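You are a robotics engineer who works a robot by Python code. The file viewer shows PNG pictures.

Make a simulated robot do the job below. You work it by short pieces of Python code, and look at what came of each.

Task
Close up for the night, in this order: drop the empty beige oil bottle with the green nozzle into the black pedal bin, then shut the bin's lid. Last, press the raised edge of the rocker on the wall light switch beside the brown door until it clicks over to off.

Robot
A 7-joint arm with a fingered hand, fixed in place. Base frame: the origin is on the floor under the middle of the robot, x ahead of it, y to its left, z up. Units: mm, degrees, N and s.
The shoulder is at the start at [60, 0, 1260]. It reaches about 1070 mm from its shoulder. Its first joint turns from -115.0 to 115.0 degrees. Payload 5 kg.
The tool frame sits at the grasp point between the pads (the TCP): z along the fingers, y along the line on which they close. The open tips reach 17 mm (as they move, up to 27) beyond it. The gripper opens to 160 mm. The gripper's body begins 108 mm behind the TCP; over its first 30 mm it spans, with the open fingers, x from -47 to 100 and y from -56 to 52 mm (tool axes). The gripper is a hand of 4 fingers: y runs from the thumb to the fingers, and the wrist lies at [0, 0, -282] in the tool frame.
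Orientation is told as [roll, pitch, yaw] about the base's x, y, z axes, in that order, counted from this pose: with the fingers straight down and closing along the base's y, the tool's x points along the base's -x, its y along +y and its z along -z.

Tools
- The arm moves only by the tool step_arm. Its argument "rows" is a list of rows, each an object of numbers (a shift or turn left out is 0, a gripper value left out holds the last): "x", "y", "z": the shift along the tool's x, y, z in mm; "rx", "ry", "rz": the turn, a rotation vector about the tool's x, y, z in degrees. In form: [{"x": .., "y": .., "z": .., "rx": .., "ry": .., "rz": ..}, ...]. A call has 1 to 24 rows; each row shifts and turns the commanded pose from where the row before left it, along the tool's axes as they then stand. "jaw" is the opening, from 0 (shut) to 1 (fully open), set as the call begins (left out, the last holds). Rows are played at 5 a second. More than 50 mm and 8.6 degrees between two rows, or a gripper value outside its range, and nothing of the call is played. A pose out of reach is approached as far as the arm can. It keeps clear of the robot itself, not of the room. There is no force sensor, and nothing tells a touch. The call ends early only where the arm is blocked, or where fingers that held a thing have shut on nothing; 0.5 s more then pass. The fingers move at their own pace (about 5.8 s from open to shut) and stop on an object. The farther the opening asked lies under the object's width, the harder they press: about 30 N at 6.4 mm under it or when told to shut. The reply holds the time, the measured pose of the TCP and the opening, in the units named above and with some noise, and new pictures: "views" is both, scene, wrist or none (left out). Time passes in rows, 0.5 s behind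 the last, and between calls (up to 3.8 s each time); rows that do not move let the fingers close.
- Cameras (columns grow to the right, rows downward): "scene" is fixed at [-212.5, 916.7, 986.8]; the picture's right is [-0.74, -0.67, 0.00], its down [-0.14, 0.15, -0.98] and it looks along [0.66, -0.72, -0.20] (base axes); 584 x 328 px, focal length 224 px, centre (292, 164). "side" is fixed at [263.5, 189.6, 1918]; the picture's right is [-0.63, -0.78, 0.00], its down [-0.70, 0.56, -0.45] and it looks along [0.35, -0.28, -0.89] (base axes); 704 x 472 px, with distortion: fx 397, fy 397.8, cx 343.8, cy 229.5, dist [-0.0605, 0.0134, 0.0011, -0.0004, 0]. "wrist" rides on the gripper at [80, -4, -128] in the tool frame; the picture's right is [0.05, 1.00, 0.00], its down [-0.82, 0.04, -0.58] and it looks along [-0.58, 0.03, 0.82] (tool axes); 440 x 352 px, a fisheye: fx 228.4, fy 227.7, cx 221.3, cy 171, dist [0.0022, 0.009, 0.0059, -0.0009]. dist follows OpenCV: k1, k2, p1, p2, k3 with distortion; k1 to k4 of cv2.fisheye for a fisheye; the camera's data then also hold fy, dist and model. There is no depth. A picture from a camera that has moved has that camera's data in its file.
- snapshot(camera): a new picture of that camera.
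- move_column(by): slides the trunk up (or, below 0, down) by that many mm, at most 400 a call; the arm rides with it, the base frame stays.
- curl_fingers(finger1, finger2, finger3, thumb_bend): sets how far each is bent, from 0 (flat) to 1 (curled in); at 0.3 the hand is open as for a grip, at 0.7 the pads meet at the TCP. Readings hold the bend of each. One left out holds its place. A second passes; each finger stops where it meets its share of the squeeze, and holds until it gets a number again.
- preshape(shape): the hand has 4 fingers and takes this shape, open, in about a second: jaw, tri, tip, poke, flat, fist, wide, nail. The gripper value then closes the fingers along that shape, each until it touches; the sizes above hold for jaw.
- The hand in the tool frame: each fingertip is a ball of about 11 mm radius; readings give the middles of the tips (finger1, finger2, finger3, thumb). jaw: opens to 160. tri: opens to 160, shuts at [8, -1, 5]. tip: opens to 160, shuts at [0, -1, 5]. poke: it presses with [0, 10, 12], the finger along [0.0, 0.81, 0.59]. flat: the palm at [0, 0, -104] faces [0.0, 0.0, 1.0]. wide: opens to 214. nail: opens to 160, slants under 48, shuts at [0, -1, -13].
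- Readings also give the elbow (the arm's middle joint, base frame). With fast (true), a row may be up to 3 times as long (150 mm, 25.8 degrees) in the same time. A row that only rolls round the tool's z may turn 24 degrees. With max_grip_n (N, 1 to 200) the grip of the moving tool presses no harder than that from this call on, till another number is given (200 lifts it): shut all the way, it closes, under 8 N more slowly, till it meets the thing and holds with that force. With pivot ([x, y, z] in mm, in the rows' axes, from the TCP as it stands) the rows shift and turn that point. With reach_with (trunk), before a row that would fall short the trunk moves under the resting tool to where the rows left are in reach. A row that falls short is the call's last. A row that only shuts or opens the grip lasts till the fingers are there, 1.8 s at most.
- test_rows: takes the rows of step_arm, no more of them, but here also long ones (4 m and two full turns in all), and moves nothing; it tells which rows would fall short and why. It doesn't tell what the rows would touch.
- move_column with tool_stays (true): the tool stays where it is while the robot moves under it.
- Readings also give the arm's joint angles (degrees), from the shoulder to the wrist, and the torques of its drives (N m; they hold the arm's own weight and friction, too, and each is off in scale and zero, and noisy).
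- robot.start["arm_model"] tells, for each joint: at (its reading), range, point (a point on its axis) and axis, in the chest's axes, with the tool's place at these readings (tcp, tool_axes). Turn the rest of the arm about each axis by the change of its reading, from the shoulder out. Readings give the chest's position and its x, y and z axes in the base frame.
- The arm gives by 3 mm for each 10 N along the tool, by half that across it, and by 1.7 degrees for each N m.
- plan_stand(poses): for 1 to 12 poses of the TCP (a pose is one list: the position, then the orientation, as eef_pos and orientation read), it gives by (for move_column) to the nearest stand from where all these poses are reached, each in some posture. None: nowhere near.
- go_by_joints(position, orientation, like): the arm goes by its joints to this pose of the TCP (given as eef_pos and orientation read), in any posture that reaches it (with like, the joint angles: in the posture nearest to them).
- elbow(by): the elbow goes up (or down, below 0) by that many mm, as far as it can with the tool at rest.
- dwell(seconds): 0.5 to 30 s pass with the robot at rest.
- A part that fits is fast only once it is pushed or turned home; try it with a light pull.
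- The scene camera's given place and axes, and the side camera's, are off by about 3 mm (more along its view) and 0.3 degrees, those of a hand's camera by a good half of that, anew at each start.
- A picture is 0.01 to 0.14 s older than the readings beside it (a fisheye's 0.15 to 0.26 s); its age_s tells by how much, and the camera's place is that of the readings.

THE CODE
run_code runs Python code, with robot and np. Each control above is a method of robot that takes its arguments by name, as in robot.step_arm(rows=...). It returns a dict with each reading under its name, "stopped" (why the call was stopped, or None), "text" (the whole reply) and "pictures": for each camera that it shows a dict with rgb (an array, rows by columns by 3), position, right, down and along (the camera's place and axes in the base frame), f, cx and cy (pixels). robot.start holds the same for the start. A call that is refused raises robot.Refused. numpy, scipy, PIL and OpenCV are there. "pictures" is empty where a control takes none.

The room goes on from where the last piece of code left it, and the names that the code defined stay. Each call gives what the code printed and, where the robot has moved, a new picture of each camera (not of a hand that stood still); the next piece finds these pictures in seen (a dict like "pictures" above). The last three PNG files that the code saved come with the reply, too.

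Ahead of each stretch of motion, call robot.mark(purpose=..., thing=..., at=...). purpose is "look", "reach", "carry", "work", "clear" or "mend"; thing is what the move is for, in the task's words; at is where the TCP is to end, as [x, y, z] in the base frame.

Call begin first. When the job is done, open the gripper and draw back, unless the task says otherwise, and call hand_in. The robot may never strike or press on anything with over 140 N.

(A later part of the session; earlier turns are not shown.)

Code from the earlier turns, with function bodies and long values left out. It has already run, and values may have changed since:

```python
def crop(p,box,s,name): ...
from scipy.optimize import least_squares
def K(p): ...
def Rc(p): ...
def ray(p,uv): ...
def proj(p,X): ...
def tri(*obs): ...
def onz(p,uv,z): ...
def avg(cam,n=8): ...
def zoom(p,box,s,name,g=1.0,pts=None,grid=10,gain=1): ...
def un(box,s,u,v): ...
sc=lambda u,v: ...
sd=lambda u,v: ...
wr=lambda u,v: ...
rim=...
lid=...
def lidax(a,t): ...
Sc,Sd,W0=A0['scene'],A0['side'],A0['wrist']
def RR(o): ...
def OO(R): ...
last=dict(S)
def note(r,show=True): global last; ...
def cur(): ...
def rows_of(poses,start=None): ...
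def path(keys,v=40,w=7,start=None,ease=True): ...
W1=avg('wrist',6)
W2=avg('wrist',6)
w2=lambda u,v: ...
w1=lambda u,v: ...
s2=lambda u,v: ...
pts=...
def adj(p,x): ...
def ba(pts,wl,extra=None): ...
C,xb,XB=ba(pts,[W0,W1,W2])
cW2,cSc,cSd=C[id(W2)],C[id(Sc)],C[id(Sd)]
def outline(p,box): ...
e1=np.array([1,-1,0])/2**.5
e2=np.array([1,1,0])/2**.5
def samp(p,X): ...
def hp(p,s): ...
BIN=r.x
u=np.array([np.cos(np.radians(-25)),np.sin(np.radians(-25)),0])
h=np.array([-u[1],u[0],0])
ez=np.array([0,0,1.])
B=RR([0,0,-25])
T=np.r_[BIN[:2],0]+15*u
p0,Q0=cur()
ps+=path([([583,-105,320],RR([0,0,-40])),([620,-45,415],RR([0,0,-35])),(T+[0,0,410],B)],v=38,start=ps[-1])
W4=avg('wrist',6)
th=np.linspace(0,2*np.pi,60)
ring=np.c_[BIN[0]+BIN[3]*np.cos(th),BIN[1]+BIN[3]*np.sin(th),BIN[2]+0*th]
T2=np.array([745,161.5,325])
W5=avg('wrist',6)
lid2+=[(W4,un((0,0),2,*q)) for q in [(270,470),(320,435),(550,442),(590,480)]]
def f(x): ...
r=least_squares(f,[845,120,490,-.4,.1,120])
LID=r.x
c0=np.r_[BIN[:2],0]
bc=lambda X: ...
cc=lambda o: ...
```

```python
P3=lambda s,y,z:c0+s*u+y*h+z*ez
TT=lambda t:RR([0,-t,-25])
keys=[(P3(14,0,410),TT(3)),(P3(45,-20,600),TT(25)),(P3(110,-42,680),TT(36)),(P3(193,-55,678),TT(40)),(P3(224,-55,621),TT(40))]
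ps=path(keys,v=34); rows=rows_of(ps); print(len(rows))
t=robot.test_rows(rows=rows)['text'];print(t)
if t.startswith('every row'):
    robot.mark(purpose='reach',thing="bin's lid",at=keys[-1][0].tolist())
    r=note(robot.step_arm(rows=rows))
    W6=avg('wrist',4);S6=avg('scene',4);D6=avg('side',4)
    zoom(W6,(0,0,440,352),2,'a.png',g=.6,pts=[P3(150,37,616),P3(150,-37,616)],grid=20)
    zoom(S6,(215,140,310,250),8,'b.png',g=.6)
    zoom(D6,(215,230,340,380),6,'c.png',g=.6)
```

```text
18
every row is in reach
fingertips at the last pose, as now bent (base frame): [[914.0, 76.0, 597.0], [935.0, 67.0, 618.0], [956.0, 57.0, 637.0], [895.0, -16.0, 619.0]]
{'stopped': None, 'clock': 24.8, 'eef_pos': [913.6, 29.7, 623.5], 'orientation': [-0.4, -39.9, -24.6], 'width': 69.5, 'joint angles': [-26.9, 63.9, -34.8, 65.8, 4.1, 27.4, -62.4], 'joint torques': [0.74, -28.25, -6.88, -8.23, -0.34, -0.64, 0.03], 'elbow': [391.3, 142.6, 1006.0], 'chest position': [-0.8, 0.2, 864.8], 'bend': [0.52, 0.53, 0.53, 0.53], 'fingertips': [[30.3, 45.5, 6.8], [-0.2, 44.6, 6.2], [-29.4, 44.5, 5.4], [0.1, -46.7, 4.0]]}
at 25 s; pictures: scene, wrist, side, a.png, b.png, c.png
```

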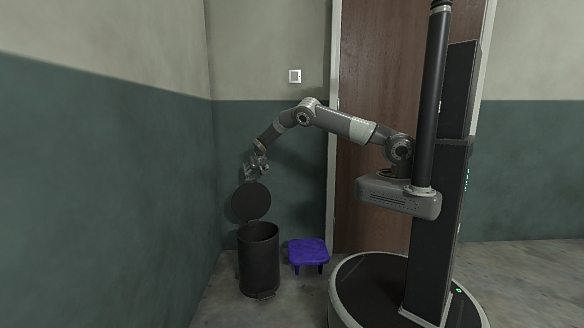

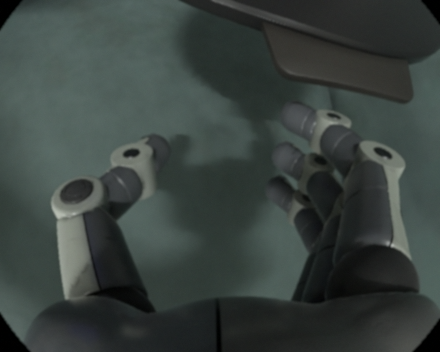

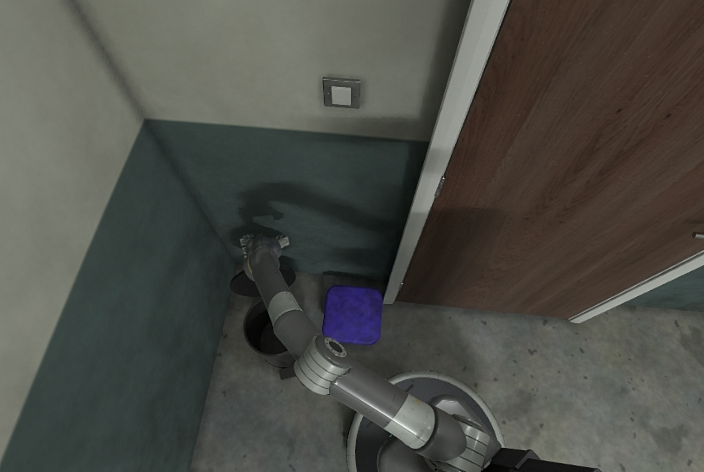

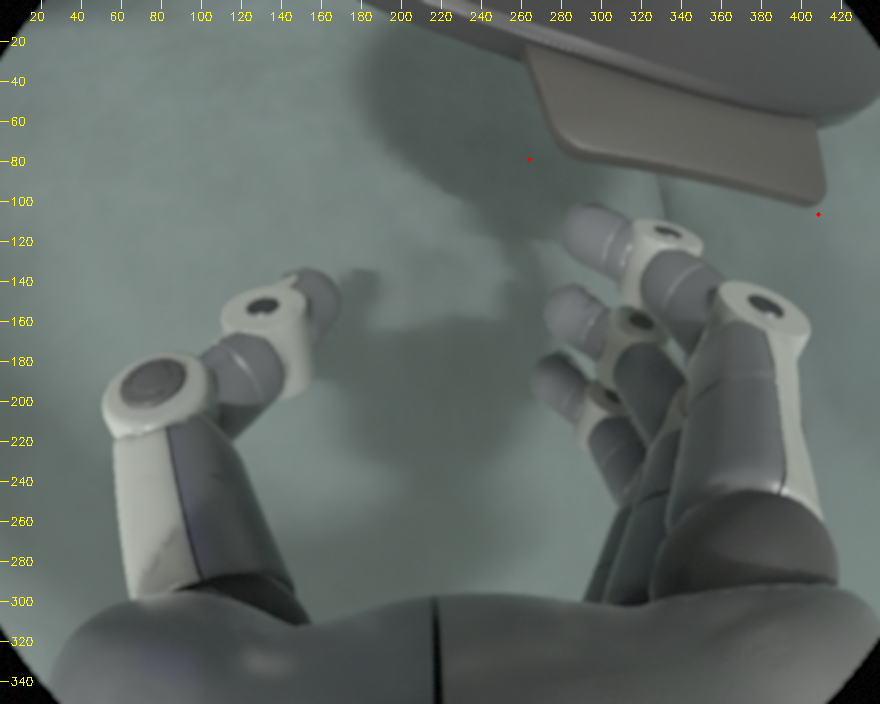

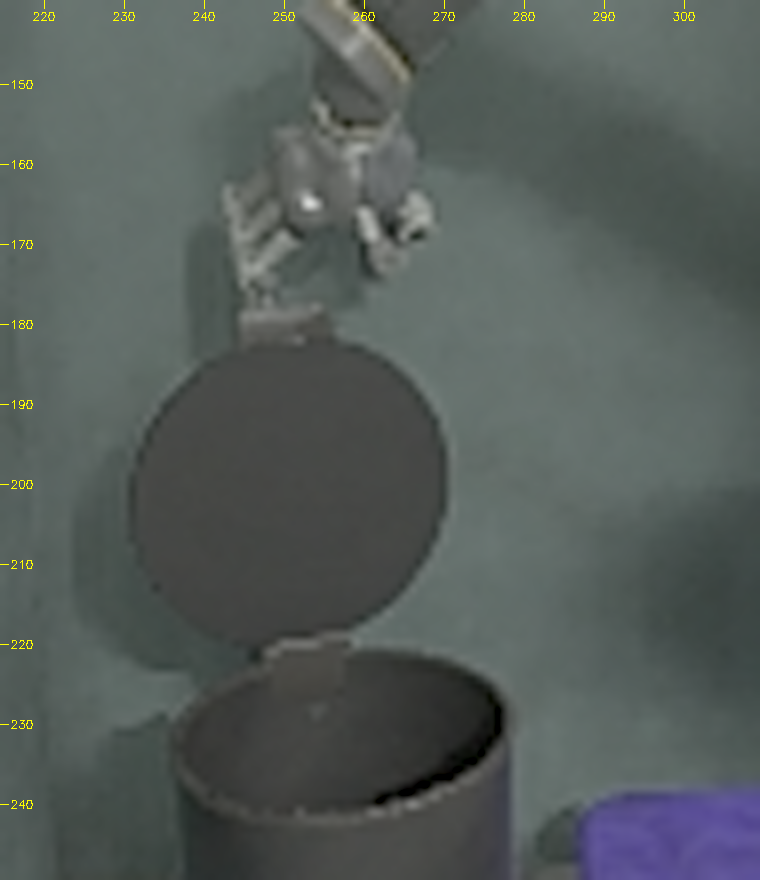

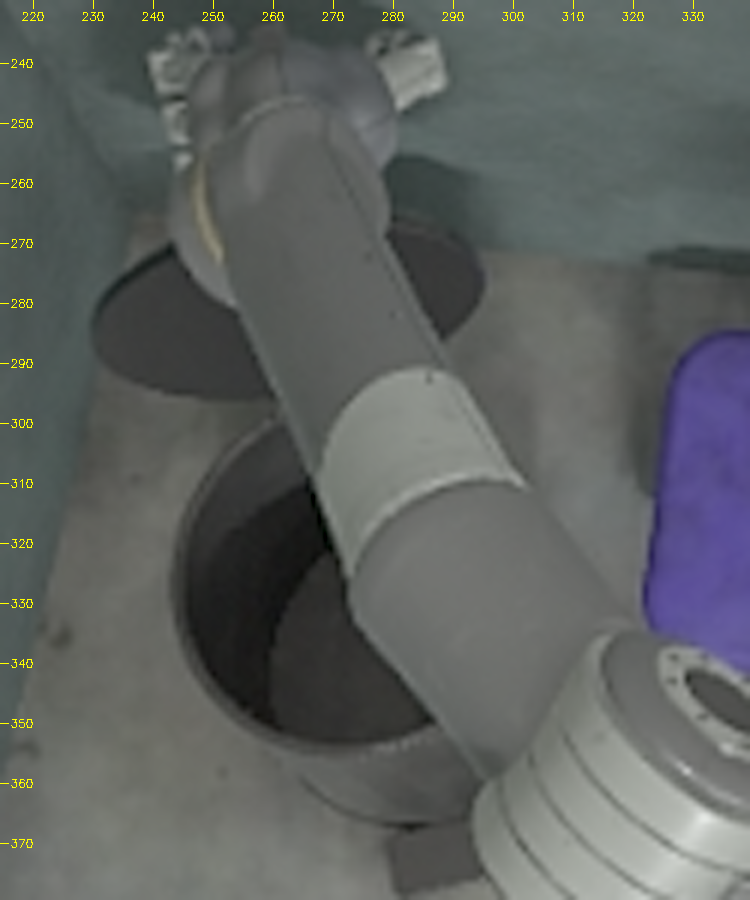

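```python
def arc(a,rad=230,t=40):
    R=TT(t); tip=P3(122-rad*np.sin(np.radians(a)),-10,353+rad*np.cos(np.radians(a))); return (tip-R@np.array([30,45,6.]),R)
ps=[arc(-16.5,250),arc(-13.5,239),arc(-10.5,232)]+[arc(a) for a in (-7.5,-4.5,-1,3,7,12,17,22,26,30)]
robot.mark(purpose='work',thing="bin's lid",at=ps[-1][0].tolist())
r=note(robot.step_arm(rows=rows_of(ps),views='both'))
zoom(r['pictures']['scene'],(215,140,330,310),5,'b.png',g=.6)
```

```text
{'stopped': None, 'clock': 27.7, 'eef_pos': [727.9, 105.1, 574.3], 'orientation': [0.2, -40.2, -24.8], 'width': 69.6, 'joint angles': [-52.7, 55.3, -42.4, 104.7, 10.8, 4.5, -45.3], 'joint torques': [1.23, -21.46, -9.11, -6.14, -0.21, -0.39, 0.03], 'elbow': [282.5, 247.5, 1062.0], 'chest position': [-0.7, 0.3, 864.8], 'bend': [0.52, 0.53, 0.53, 0.53], 'fingertips': [[29.3, 46.2, 6.5], [-0.2, 44.6, 6.2], [-29.4, 44.5, 5.4], [0.1, -46.7, 4.0]]}
at 28 s; pictures: scene, wrist, side, b.png
```

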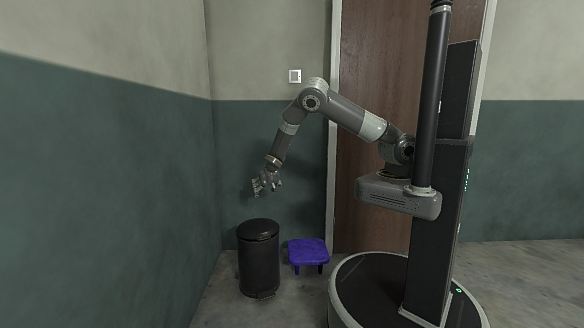

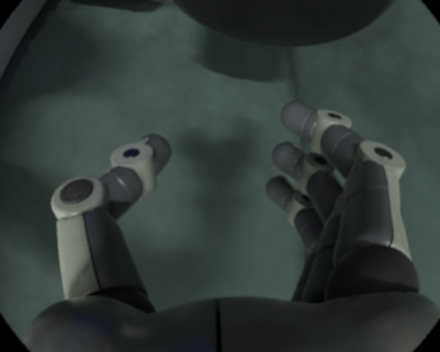

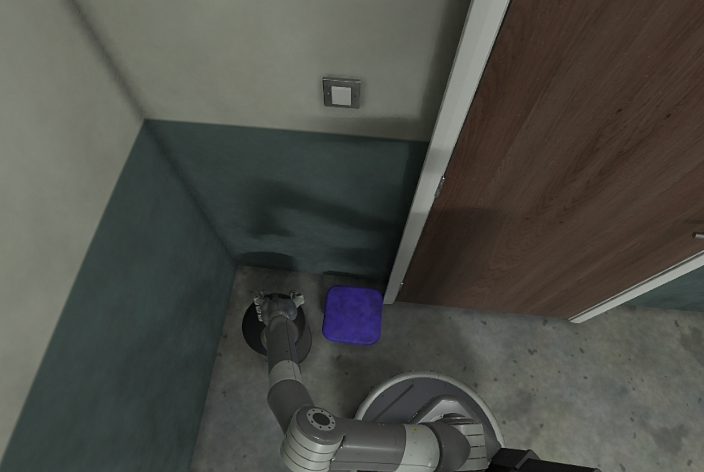

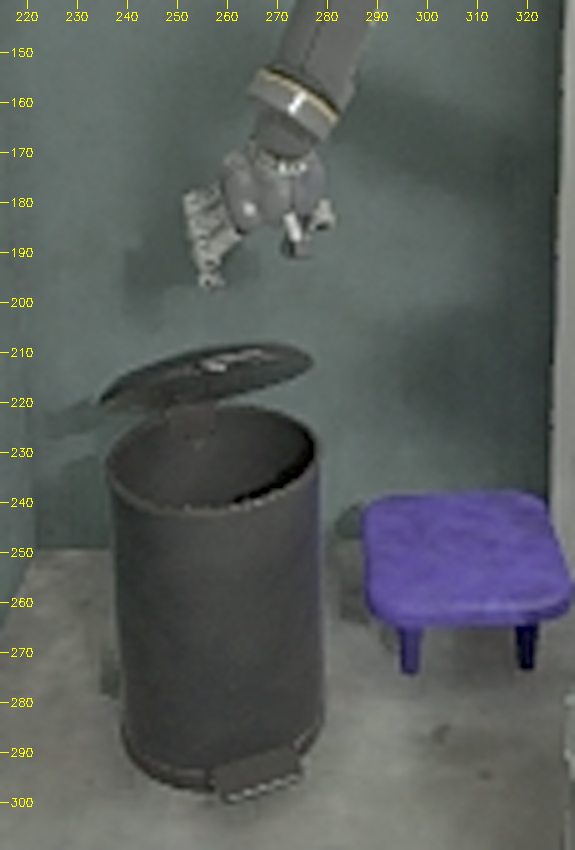

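```python
S7=avg('scene',6)
zoom(dict(cSc,fl=S7['fl']),(225,205,295,305),10,'a.png',g=.6,pts=ring[::3])
SW=np.array([805,-238,1245.])
def Rpoke(fdir,xdir):
    # rotation that takes the poke finger to fdir with tool x as near xdir as can be
    f=np.array(fdir,float);f/=np.linalg.norm(f); x=np.array(xdir,float);x-=f*(x@f);x/=np.linalg.norm(x)
    ft=np.array([0,.81,.59]);ft/=np.linalg.norm(ft); xt=np.array([1.,0,0])
    return np.c_[x,f,np.cross(x,f)]@np.c_[xt,ft,np.cross(xt,ft)].T
for o in ([0,-90,-45],[0,-90,-60],[0,-90,-75],[0,-90,-90],[0,-105,-60],[0,-70,-60]):
    print(o,RR(o)@[0,81,59],robot.plan_stand(poses=[list(SW+[0,0,20])+o,list(SW-120*e1+[0,0,20])+o])['text'])
for dn in (0,-20,20):
    z=np.cos(np.radians(dn))*e1-np.sin(np.radians(dn))*ez
    for sg in (1,-1):
        x=sg*e2; R=np.c_[x,np.cross(z,x),z]; o=list(OO(R))
        print(dn,sg,np.array(o),R@[0,81,59],robot.plan_stand(poses=[list(SW+[0,0,20])+o,list(SW-120*e1+[0,0,20])+o])['text'])
```

```text
[0, -90, -45] [99.  15.6 -0. ] by: 100.0
[0, -90, -60] [ 99.6 -10.6  -0. ] by: 300.0
[0, -90, -75] [ 93.5 -36.   -0. ] by: 300.0
[0, -90, -90] [ 81. -59.  -0.] by: None
[0, -105, -60] [98.6 -8.9 15.3] by: 200.0
[0, -70, -60] [ 97.9  -7.5 -20.2] by: 400.0
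0 1 [  90.    0. -135.] [ 41.7 -41.7  81. ] by: 100.0
0 -1 [-90.   0.  45.] [ 41.7 -41.7 -81. ] by: 100.0
-20 1 [ 110.    0. -135.] [ 19.6 -19.6  96.3] by: 100.0
-20 -1 [-110.    0.   45.] [ 58.8 -58.8 -55.9] by: 100.0
20 1 [  70.    0. -135.] [ 58.8 -58.8  55.9] by: 200.0
20 -1 [-70.   0.  45.] [ 19.6 -19.6 -96.3] by: 200.0
at 28 s; pictures: scene, wrist, side, a.png
```

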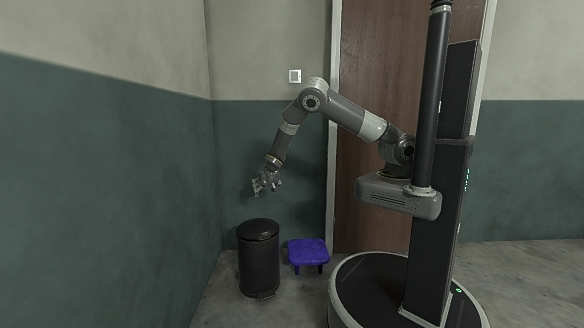

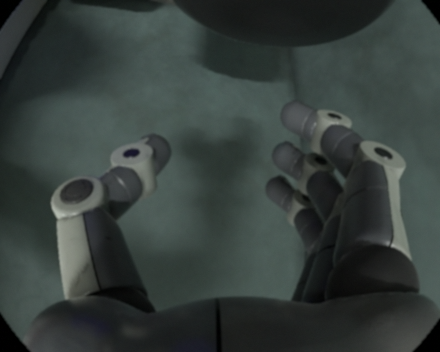

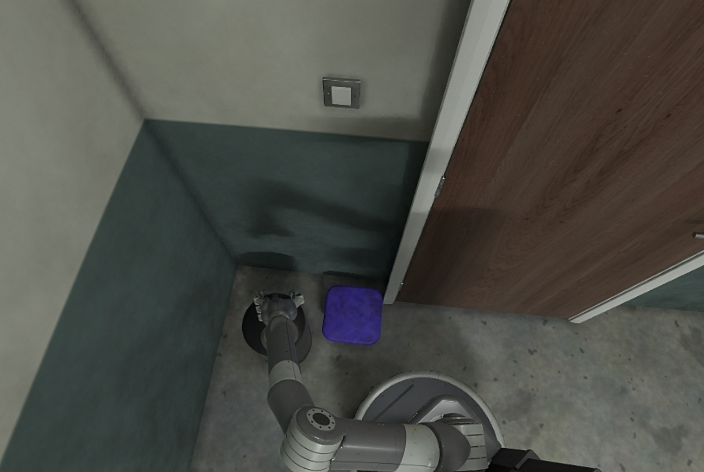

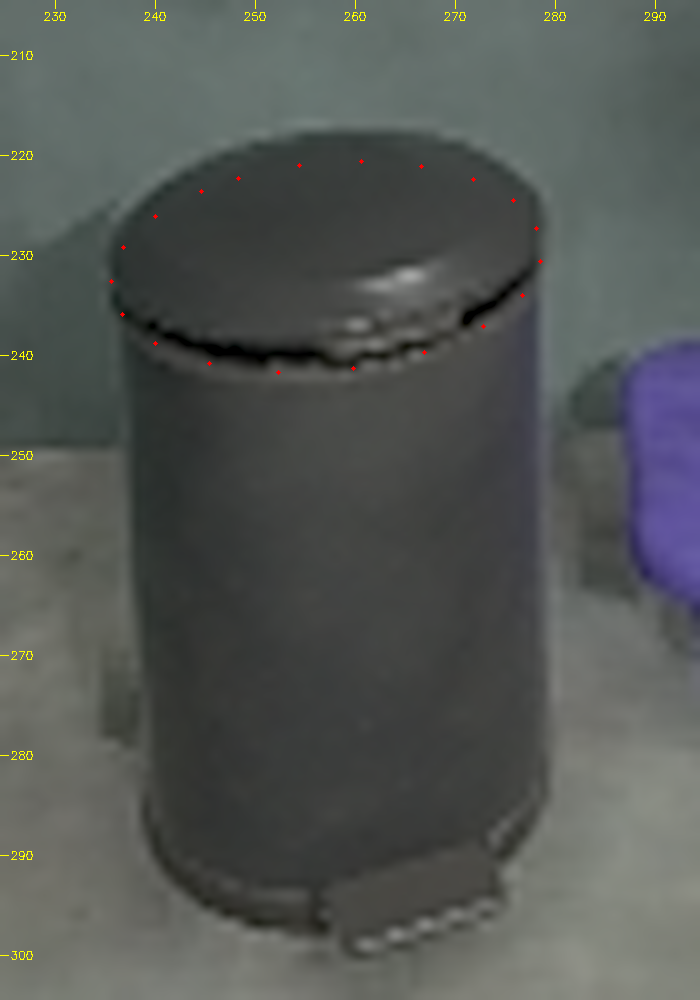

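```python
S8=avg('scene',12); print(robot.snapshot(camera='scene').get('clock'))
g8=S8['fl'].mean(2); g0=Sc['fl'].mean(2)
np.set_printoptions(precision=0,linewidth=250)
print('cols',np.arange(236,280,2))
for y in range(228,245): print(y,g8[y,236:280:2].astype(int))
print()
for y in range(228,245): print(y,g0[y,236:280:2].astype(int))
np.set_printoptions(precision=1)
def lidring(a,zh=354,r=124):
    a=np.radians(a); s=r*np.cos(th)-122; y=r*np.sin(th)
    return np.array([P3(122+si*np.cos(a),yi,zh-si*np.sin(a)) for si,yi in zip(s,y)])
for a in (0,2,4):
    uv=proj(cSc,lidring(a))[10:40]; print(a,np.interp(np.arange(238,280,4),uv[:,0],uv[:,1]))
uv=proj(cSc,lidring(0,347,122))[10:40]; print('rim',np.interp(np.arange(238,280,4),uv[:,0],uv[:,1]))
zoom(dict(cSc,fl=S8['fl']),(230,210,285,250),18,'a.png',g=.55,pts=lidring(0))
zoom(cSc,(230,210,285,250),18,'b.png',g=.55,pts=ring)
```

```text
None
cols [236 238 240 242 244 246 248 250 252 254 256 258 260 262 264 266 268 270 272 274 276 278]
228 [26 17 19 20 20 20 20 20 21 21 23 24 25 25 26 26 27 27 28 29 28 24]
229 [20 18 19 20 20 20 21 21 21 22 23 25 25 26 26 27 26 29 30 29 28 25]
230 [17 17 17 20 21 21 21 21 22 23 24 25 25 26 26 25 28 34 32 30 28 22]
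231 [15 17 17 19 22 22 22 23 23 23 24 25 26 25 23 35 51 37 33 31 29 17]
232 [ 14  17  17  19  20  22  23  23  24  24  23  24  25  30  68 115  51  39  35  34  21  25]
233 [21 17 18 19 20 21 24 24 25 26 27 32 43 85 83 71 48 42 42 28  0 35]
234 [11 17 18 19 20 22 23 25 26 27 29 31 35 46 60 58 50 42 29 12 24 37]
235 [12 16 19 20 21 22 24 25 27 28 29 30 32 39 48 53 39 35  9  0 36 31]
236 [25 10 17 20 21 24 24 25 27 28 29 29 31 38 42 26 35 44  0 31 37 31]
237 [32 10  0 18 20 22 26 27 28 30 33 39 81 24 32 35 39 33 25 45 31 33]
238 [34 20  9  0 19 27 25 26 28 26 25 24 30 31 50 62 26 27 33 31 30 34]
239 [34 14 20 10  0  0  1  9 14 14 17 37 60 74 28  8 21 32 34 32 29 33]
240 [35 14 23 27 17  0  0  0  0  0  0 23 22  8 17 59 40 33 33 31 28 33]
241 [32 15 12 22 27 22 19  9 32 15 27  6 11 49 54 36 31 33 33 30 28 35]
242 [33 15 13 13 18 28 34 32 42 46 46 40 41 38 35 32 32 33 32 29 28 35]
243 [33 15 13 13 16 19 24 27 30 30 33 34 29 31 32 32 31 33 32 28 28 34]
244 [29 17 15 14 17 21 23 26 26 28 30 32 32 33 33 32 31 31 31 27 28 34]

228 [46 28 24 22 20 23 25 26 28 37 27 27 24 22 20 18 16 14 12  9  4 33]
229 [51 25 19 22 21 22 25 26 28 37 27 25 23 22 19 17 16 14 12 11  3 29]
230 [32 22 20 22 20 23 25 27 27 28 27 25 22 20 19 17 16 14 11 10  3 29]
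231 [27 18 20 22 20 23 25 27 28 28 27 25 22 20 19 17 15 14 11  6  2 35]
232 [22 19 21 21 21 24 26 28 28 28 26 24 22 21 21 17 15 12 10  2  0 34]
233 [27 18 20 20 21 24 26 27 28 28 25 24 23 21 19 18 15 12  5  3 13 35]
234 [28 19 19 20 22 25 26 26 29 28 25 23 22 21 18 18 15  9  2  0 36 37]
235 [27 18 19 21 22 25 26 26 27 27 24 23 22 20 17 16 15  4  0  2 43 34]
236 [24 29 18 21 23 24 26 28 27 25 24 23 21 20 19 16 10  1  1 44 36 33]
237 [27 34 19 21 23 24 26 27 26 24 22 21 20 20 19 11  0  0 38 43 30 33]
238 [31 22 29 19 21 24 25 25 24 23 21 21 19 18  9  0  2 44 39 31 30 34]
239 [31 11 27 26 19 24 24 25 23 22 21 20 18  3  5  8 49 36 34 32 29 34]
240 [33 13 19 28 29 22 23 24 22 19 20 18 13  3 42 76 39 33 33 31 28 34]
241 [29 15 12 20 27 27 31 21 44 24 32 25 30 60 57 36 31 33 32 30 27 35]
242 [29 15 14 12 17 27 30 32 39 45 44 40 41 38 36 32 32 32 32 28 28 36]
243 [27 15 13 13 16 19 23 27 31 31 34 33 30 32 32 33 32 32 32 27 28 35]
244 [27 17 14 14 18 21 24 26 28 28 30 33 33 34 34 33 32 31 30 26 27 34]
0 [236.6 238.8 240.  240.6 240.8 240.6 240.  239.1 237.7 235.5 231.7]
2 [235.7 237.7 238.7 239.2 239.3 239.1 238.5 237.6 236.2 234.2 230.5]
4 [234.8 236.5 237.4 237.8 237.8 237.5 237.  236.  234.7 232.8 229.3]
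rim [237.3 239.7 241.  241.6 241.8 241.6 241.  240.1 238.6 236.4 232.2]
at 28 s; pictures: a.png, b.png
```

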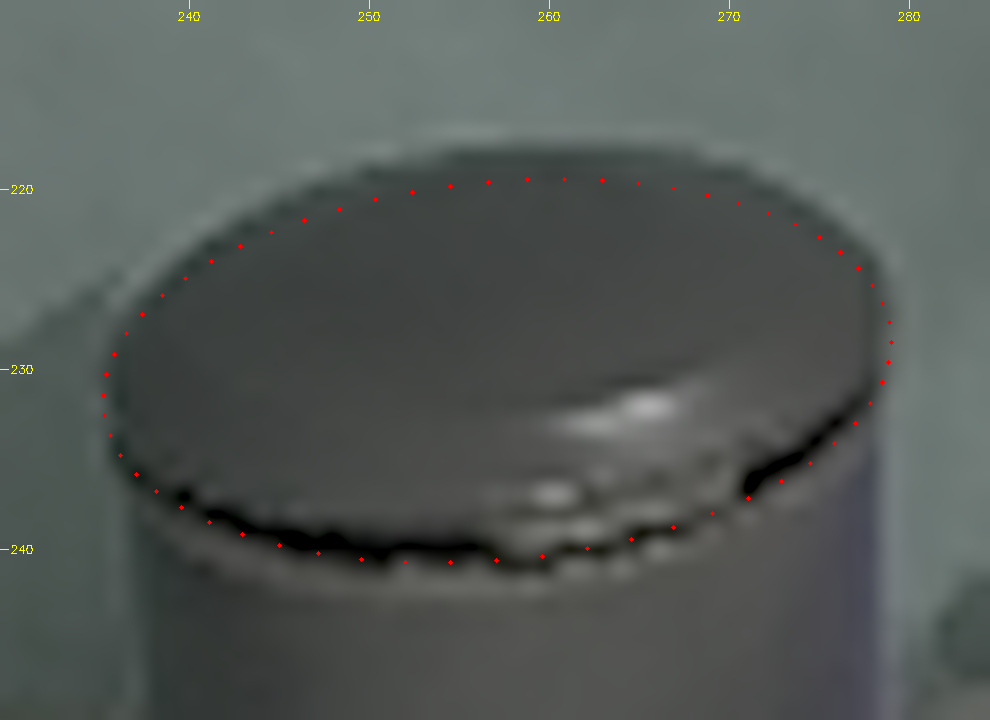

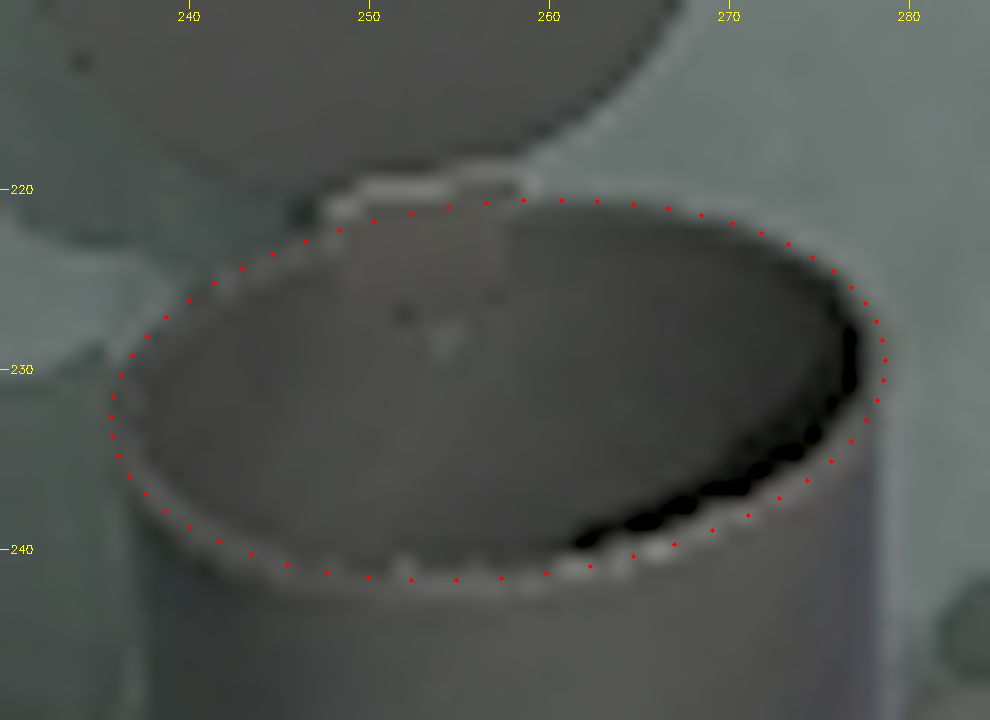

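```python
W7=avg('wrist',4)
robot.mark(purpose='reach',thing='rocker of the wall light switch',at=[795,-230,1265])
r=note(robot.preshape(shape='poke'))
r=note(robot.move_column(by=350))
S9=avg('scene',8)
zoom(dict(cSc,fl=S9['fl']),(230,210,285,250),18,'a.png',g=.55,pts=lidring(0))
zoom(S9,(235,90,305,150),14,'b.png',g=.7)
print(np.abs(S9['fl']-S8['fl'])[215:245,235:280].mean(2).max())
```

```text
{'stopped': None, 'clock': 29.6, 'eef_pos': [728.1, 105.0, 574.5], 'orientation': [0.1, -40.1, -24.9], 'width': 0.2, 'joint angles': [-52.6, 55.3, -42.3, 104.6, 10.7, 4.6, -45.4], 'joint torques': [1.46, -21.13, -8.87, -5.86, -0.15, -0.34, 0.03], 'elbow': [282.5, 247.5, 1062.0], 'chest position': [-0.7, 0.3, 864.8], 'bend': [0.8, 0.78, 0.8, 0.92], 'fingertips': [[29.9, 12.1, -35.0], [0.0, 18.1, -35.4], [-31.1, 11.7, -35.0], [-0.4, 3.0, 1.0]]}
{'stopped': None, 'clock': 34.5, 'eef_pos': [729.7, 106.3, 921.9], 'orientation': [0.1, -40.1, -24.8], 'width': 0.2, 'joint angles': [-52.9, 55.4, -42.7, 104.5, 14.3, 4.9, -48.9], 'joint torques': [0.65, -22.12, -9.06, -5.53, -0.23, -0.49, 0.08], 'elbow': [285.3, 252.1, 1409.2], 'chest position': [-0.1, -1.0, 1212.7], 'bend': [0.81, 0.81, 0.81, 0.35], 'fingertips': [[30.3, 14.2, -39.8], [-0.1, 14.9, -39.3], [-29.3, 14.8, -38.6], [-0.2, 0.0, 3.5]]}
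94.70833333333333
at 35 s; pictures: scene, wrist, side, a.png, b.png
```

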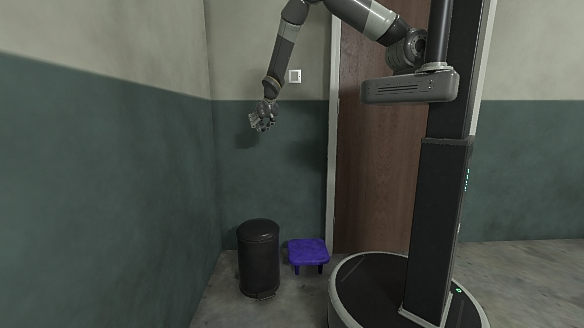

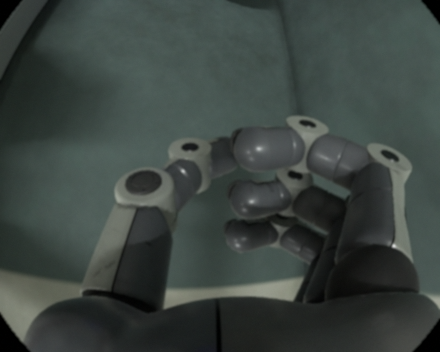

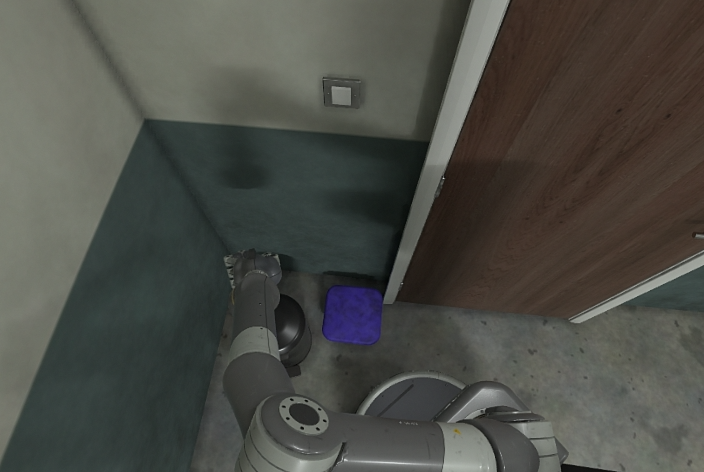

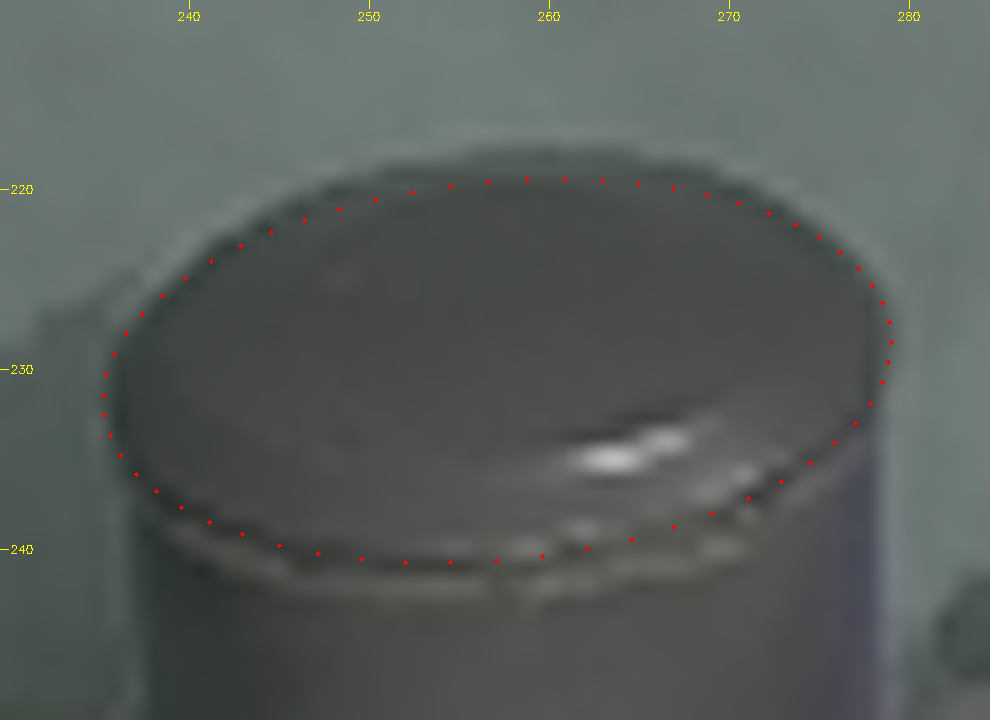

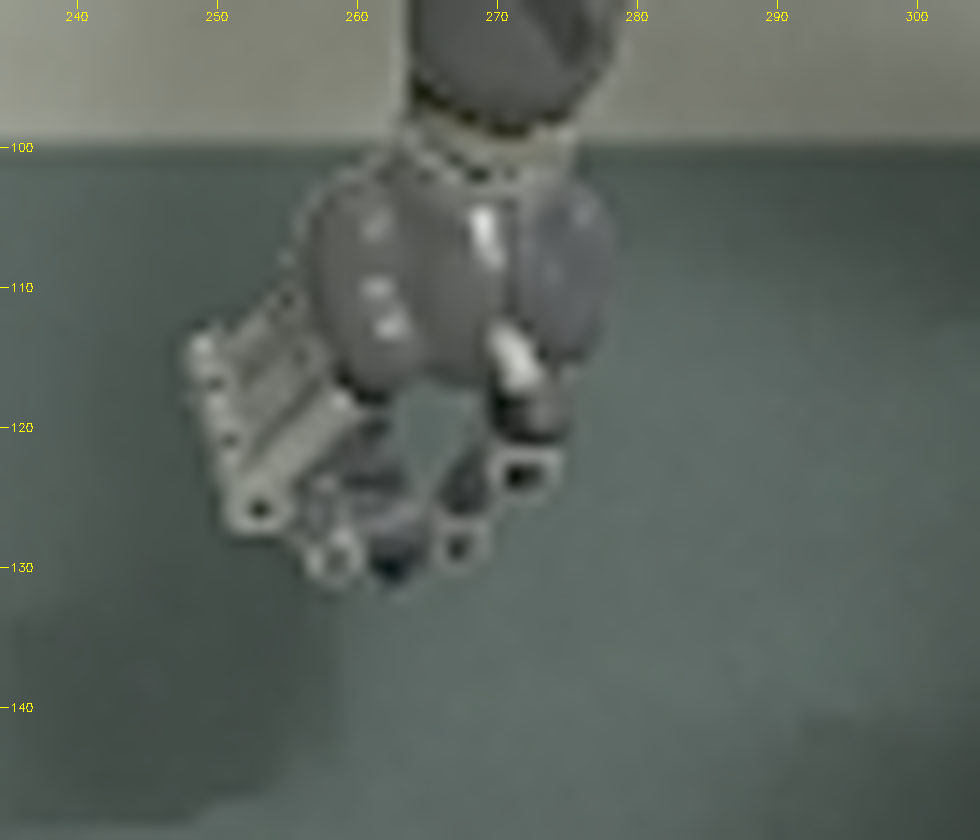

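```python
RP=RR([0,-90,-53])
pre=np.array([806.5,-240,1262.])-115*e1
ps=path([(pre,RP)],v=40); rows=rows_of(ps); print(len(rows))
t=robot.test_rows(rows=rows+rows_of([(pre+100*e1,RP)],start=ps[-1]))['text'];print(t)
if t.startswith('every row'):
    robot.mark(purpose='reach',thing='rocker of the wall light switch',at=pre.tolist())
    r=note(robot.step_arm(rows=rows))
    W8=avg('wrist',8);S10=avg('scene',4);D10=avg('side',4)
    zoom(W8,(120,40,320,200),5,'a.png',g=.7,pts=[XB[k] for k in ('TL','TR','BL','BR','screwR')])
    zoom(D10,(260,60,400,200),7,'c.png',g=.7)
```

```text
13
every row is in reach
fingertips at the last pose, as now bent (base frame): [[781.0, -191.0, 1233.0], [781.0, -191.0, 1263.0], [781.0, -191.0, 1293.0], [796.0, -234.0, 1263.0]]
{'stopped': None, 'clock': 37.5, 'eef_pos': [723.9, -161.0, 1261.9], 'orientation': [-22.9, -89.7, -30.3], 'width': 0.2, 'joint angles': [-64.3, 85.8, -94.3, 112.0, 20.3, 6.7, -29.4], 'joint torques': [0.51, -17.39, -15.85, -1.58, -0.13, -0.47, 0.09], 'elbow': [265.3, 327.2, 1246.0], 'chest position': [-0.1, -1.2, 1212.9], 'bend': [0.81, 0.81, 0.81, 0.35], 'fingertips': [[30.3, 14.2, -39.8], [-0.1, 14.9, -39.3], [-29.3, 14.8, -38.6], [-0.2, 0.0, 3.5]]}
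at 38 s; pictures: scene, wrist, side, a.png, c.png
```

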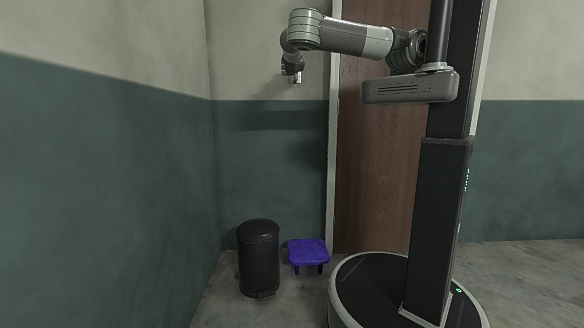

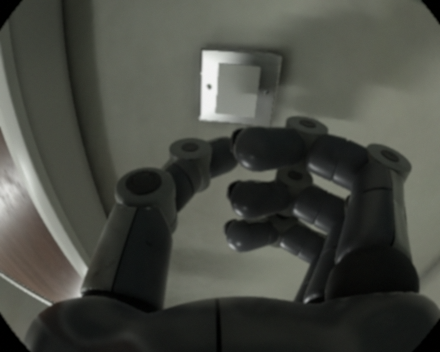

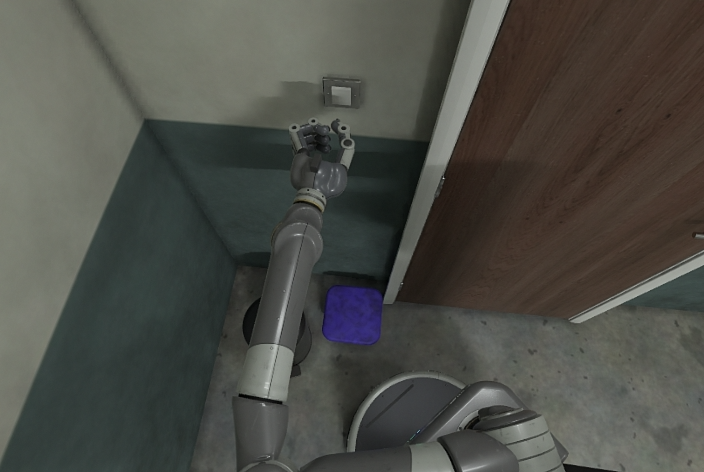

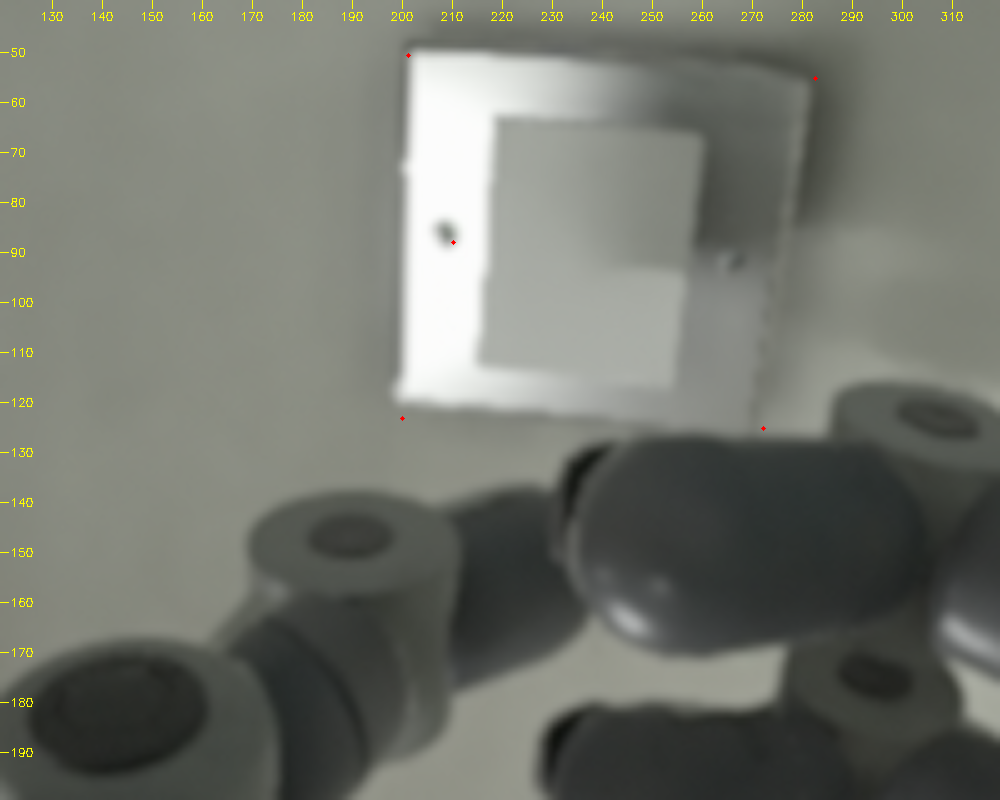

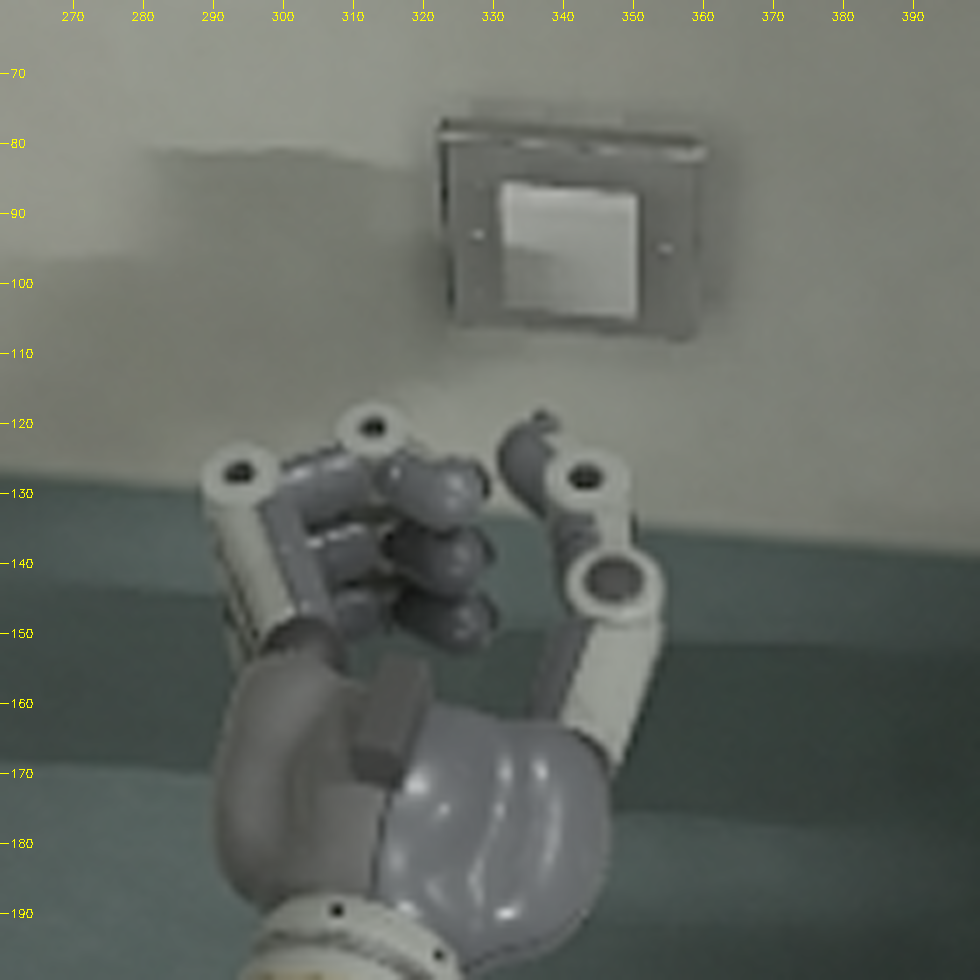

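```python
w8=lambda u,v:(W8,un((120,40),5,u,v))
pts2={k:list(v) for k,v in pts.items()}
pts2['BR'].append(w8(408,50)); pts2['BL'].append(w8(810,77)); pts2['TR'].append(w8(396,402)); pts2['screwR'].append(w8(445,233))
pts2['screwL']=[(Sd,(327.7,93)),w8(730,261)]
pts2['rBR']=[(Sd,(350.5,105)),(W0,(155,241.8)),w8(496,116)]
pts2['rBL']=[(Sd,(331.6,103.5)),(W0,(174.5,252.3)),w8(705,133)]
pts2['rTR']=[(Sd,(350.7,89.7)),(W0,(151,266)),w8(476,365)]
pts2['rTL']=[(Sd,(331.2,88)),(W0,(172,276)),w8(674,388)]
C2,xb2,XB2=ba(pts2,[W0,W1,W2,W8])
wc=lambda X:np.array([X@e1,X@e2,X[2]])
for k in ('TL','TR','BL','BR','screwL','screwR','rTL','rTR','rBL','rBR'): print(k,wc(XB2[k]))
p,R=cur(); tip=p+R@[0,0,3.5]; print('tip',wc(tip),proj(C2[id(Sd)],tip),proj(Sd,tip))
zoom(dict(C2[id(Sd)],fl=D10['fl']),(305,70,370,145),13,'c.png',g=.7,pts=p+np.array(last['fingertips'])@R.T,grid=5)
zoom(W8,(190,40,295,135),10,'a.png',g=1,grid=5)
```

```text
TL [ 837.2 -211.9 1285.7] [3.  2.1 2.6]
TR [ 776.1 -268.5 1288.7] [1.7 2.2 2.3]
BL [ 837.  -211.7 1205. ] [2.2 1.9 2.3]
BR [ 776.8 -268.9 1206.9] [1.7 2.1 2.3]
screwR [ 783.8 -261.9 1247.4] [1.8 2.1 2.3]
paint [1192.2  143.1 1102.1] [5.1 2.8 3.8]
pedL [592.5 281.3  44.6] [3.1 2.7 5.3]
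pedR [557.  201.8  42.8] [2.9 2.6 5.2]
text [ 573.8 -106.6  164.1] [2.3 2.3 5.3]
labelbot [ 599.3 -132.1  165.1] [2.5 2.5 4.9]
labeltop [558.3 -91.3 163.6] [2.2 2.1 5.4]
neck [523.6 -56.6 155.3] [2.1 2.  4.8]
tip [505.6 -38.6 154.1] [2.2 2.  4.2]
screwL [ 827.4 -218.5 1247. ] [2.1 2.  2.3]
rBR [ 787.9 -252.8 1219.5] [2.  2.3 2.3]
rBL [ 817.5 -220.9 1219. ] [2.  1.9 2.3]
rTR [ 783.1 -248.8 1273.8] [1.8 2.1 2.3]
rTL [ 813.1 -217.3 1273.7] [1.8 1.8 2.2]
[0.87, 0.06, -0.65, 0.09, -0.29, -0.18, 1.32, -1.52, -1.99, -0.11, -0.03, 0.09, 0.26, 2.37, 0.37, 0.21, -0.13, -0.04] 0.5670535683276194
TL [ 741.8  442.2 1285.7]
TR [ 738.7  358.9 1288.7]
BL [ 741.6  442.2 1205. ]
BR [ 739.4  359.2 1206.9]
screwL [ 739.5  430.6 1247. ]
screwR [ 739.4  369.1 1247.4]
rTL [ 728.6  421.3 1273.7]
rTR [ 729.7  377.8 1273.8]
rBL [ 734.3  421.9 1219. ]
rBR [ 735.9  378.4 1219.5]
tip [ 629.2  397.5 1261.9] [[336.7 126.2]] [[337.3 124.4]]
at 38 s; pictures: c.png, a.png
```

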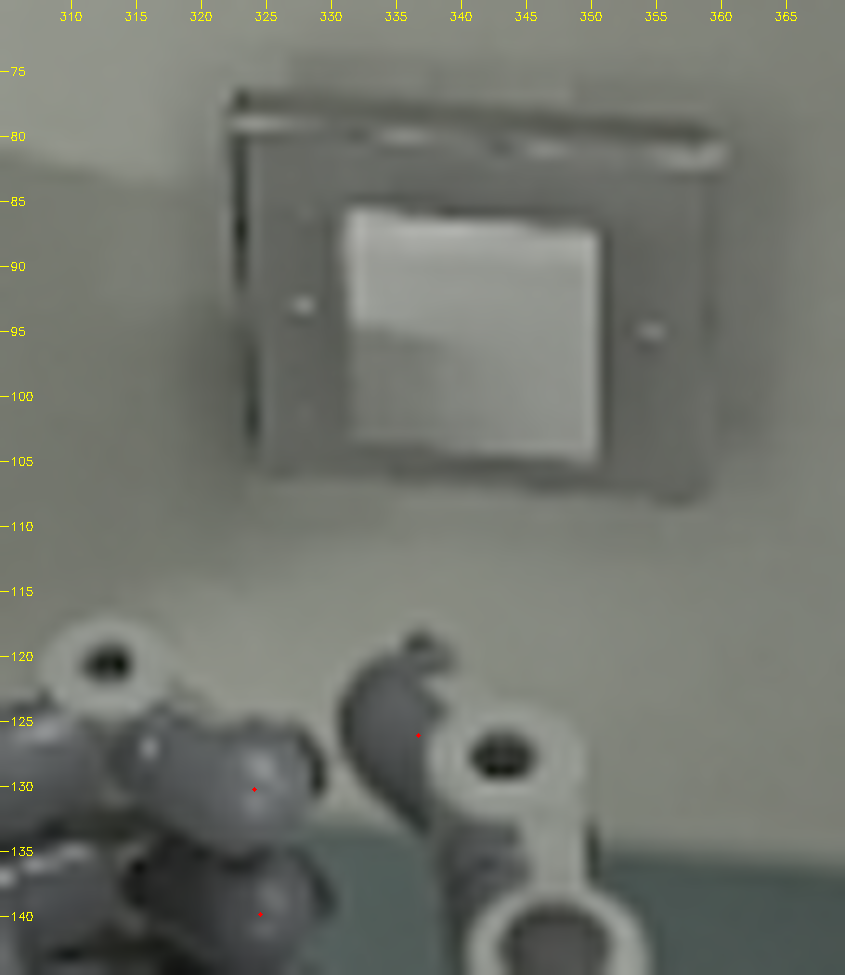

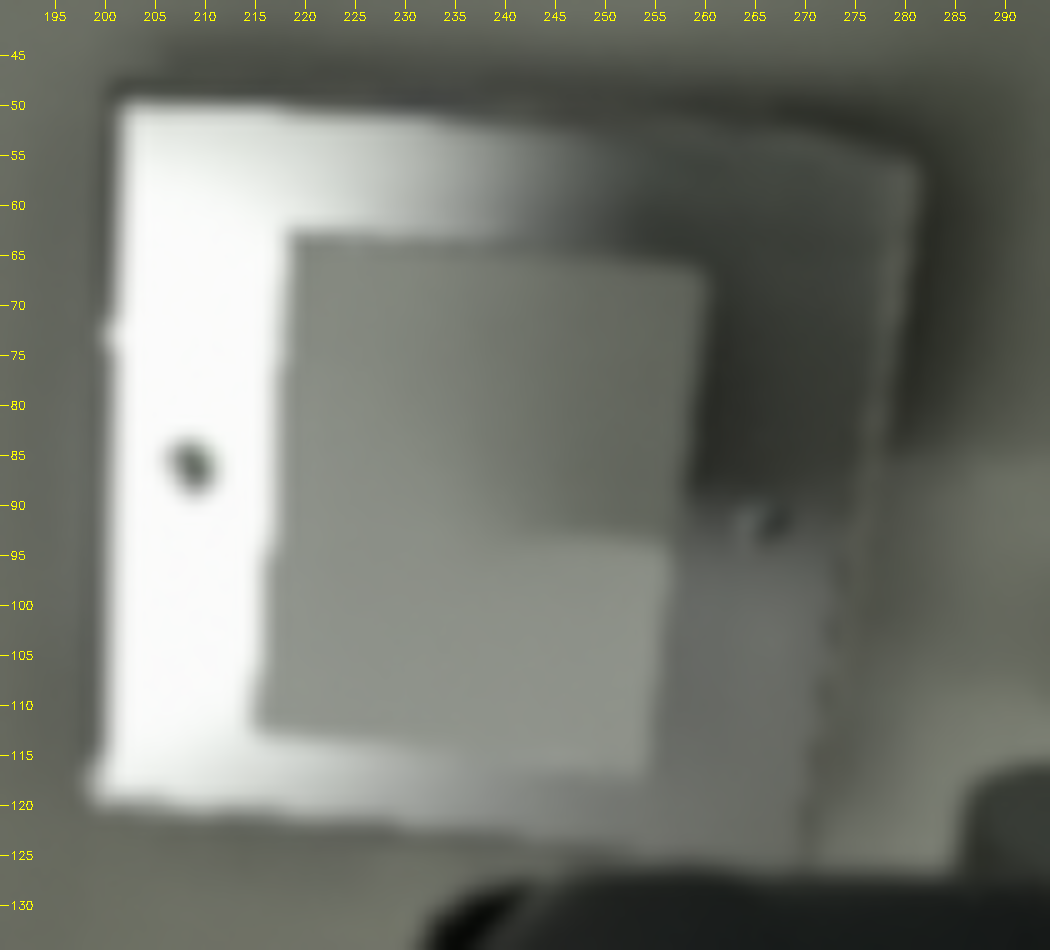

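```python
PW=lambda a,b=399.5,z=1265.5:a*e1+b*e2+z*ez
RPm=cur()[1]
robot.mark(purpose='work',thing='raised top edge of the rocker',at=PW(719.5).tolist())
ps=[(PW(a,399.5-max(0,690-a)/64*2,1265.5-max(0,690-a)/64*3.5),RPm) for a in (640,662,682,696,704,709,712,714.5,717,719.5)]
r=note(robot.step_arm(rows=rows_of(ps)))
print(wc(cur()[0]))
W11=avg('wrist',4);D11=avg('side',6)
zoom(W11,(150,40,350,220),5,'a.png',g=.7)
zoom(D11,(305,65,375,135),13,'c.png',g=.7)
```

```text
{'stopped': None, 'clock': 39.7, 'eef_pos': [788.7, -224.6, 1266.5], 'orientation': [-34.3, -89.6, -18.9], 'width': 0.2, 'joint angles': [-50.7, 84.6, -92.7, 99.7, 20.1, 5.1, -28.6], 'joint torques': [3.01, -20.81, -16.71, -2.5, -0.31, -0.77, 0.06], 'elbow': [333.5, 271.5, 1252.4], 'chest position': [-0.5, -0.7, 1212.8], 'bend': [0.81, 0.81, 0.81, 0.35], 'fingertips': [[30.3, 14.2, -39.8], [-0.1, 14.9, -39.3], [-29.3, 14.8, -38.6], [-0.2, 0.0, 3.5]]}
[ 716.5  398.9 1266.5]
at 40 s; pictures: scene, wrist, side, a.png, c.png
```

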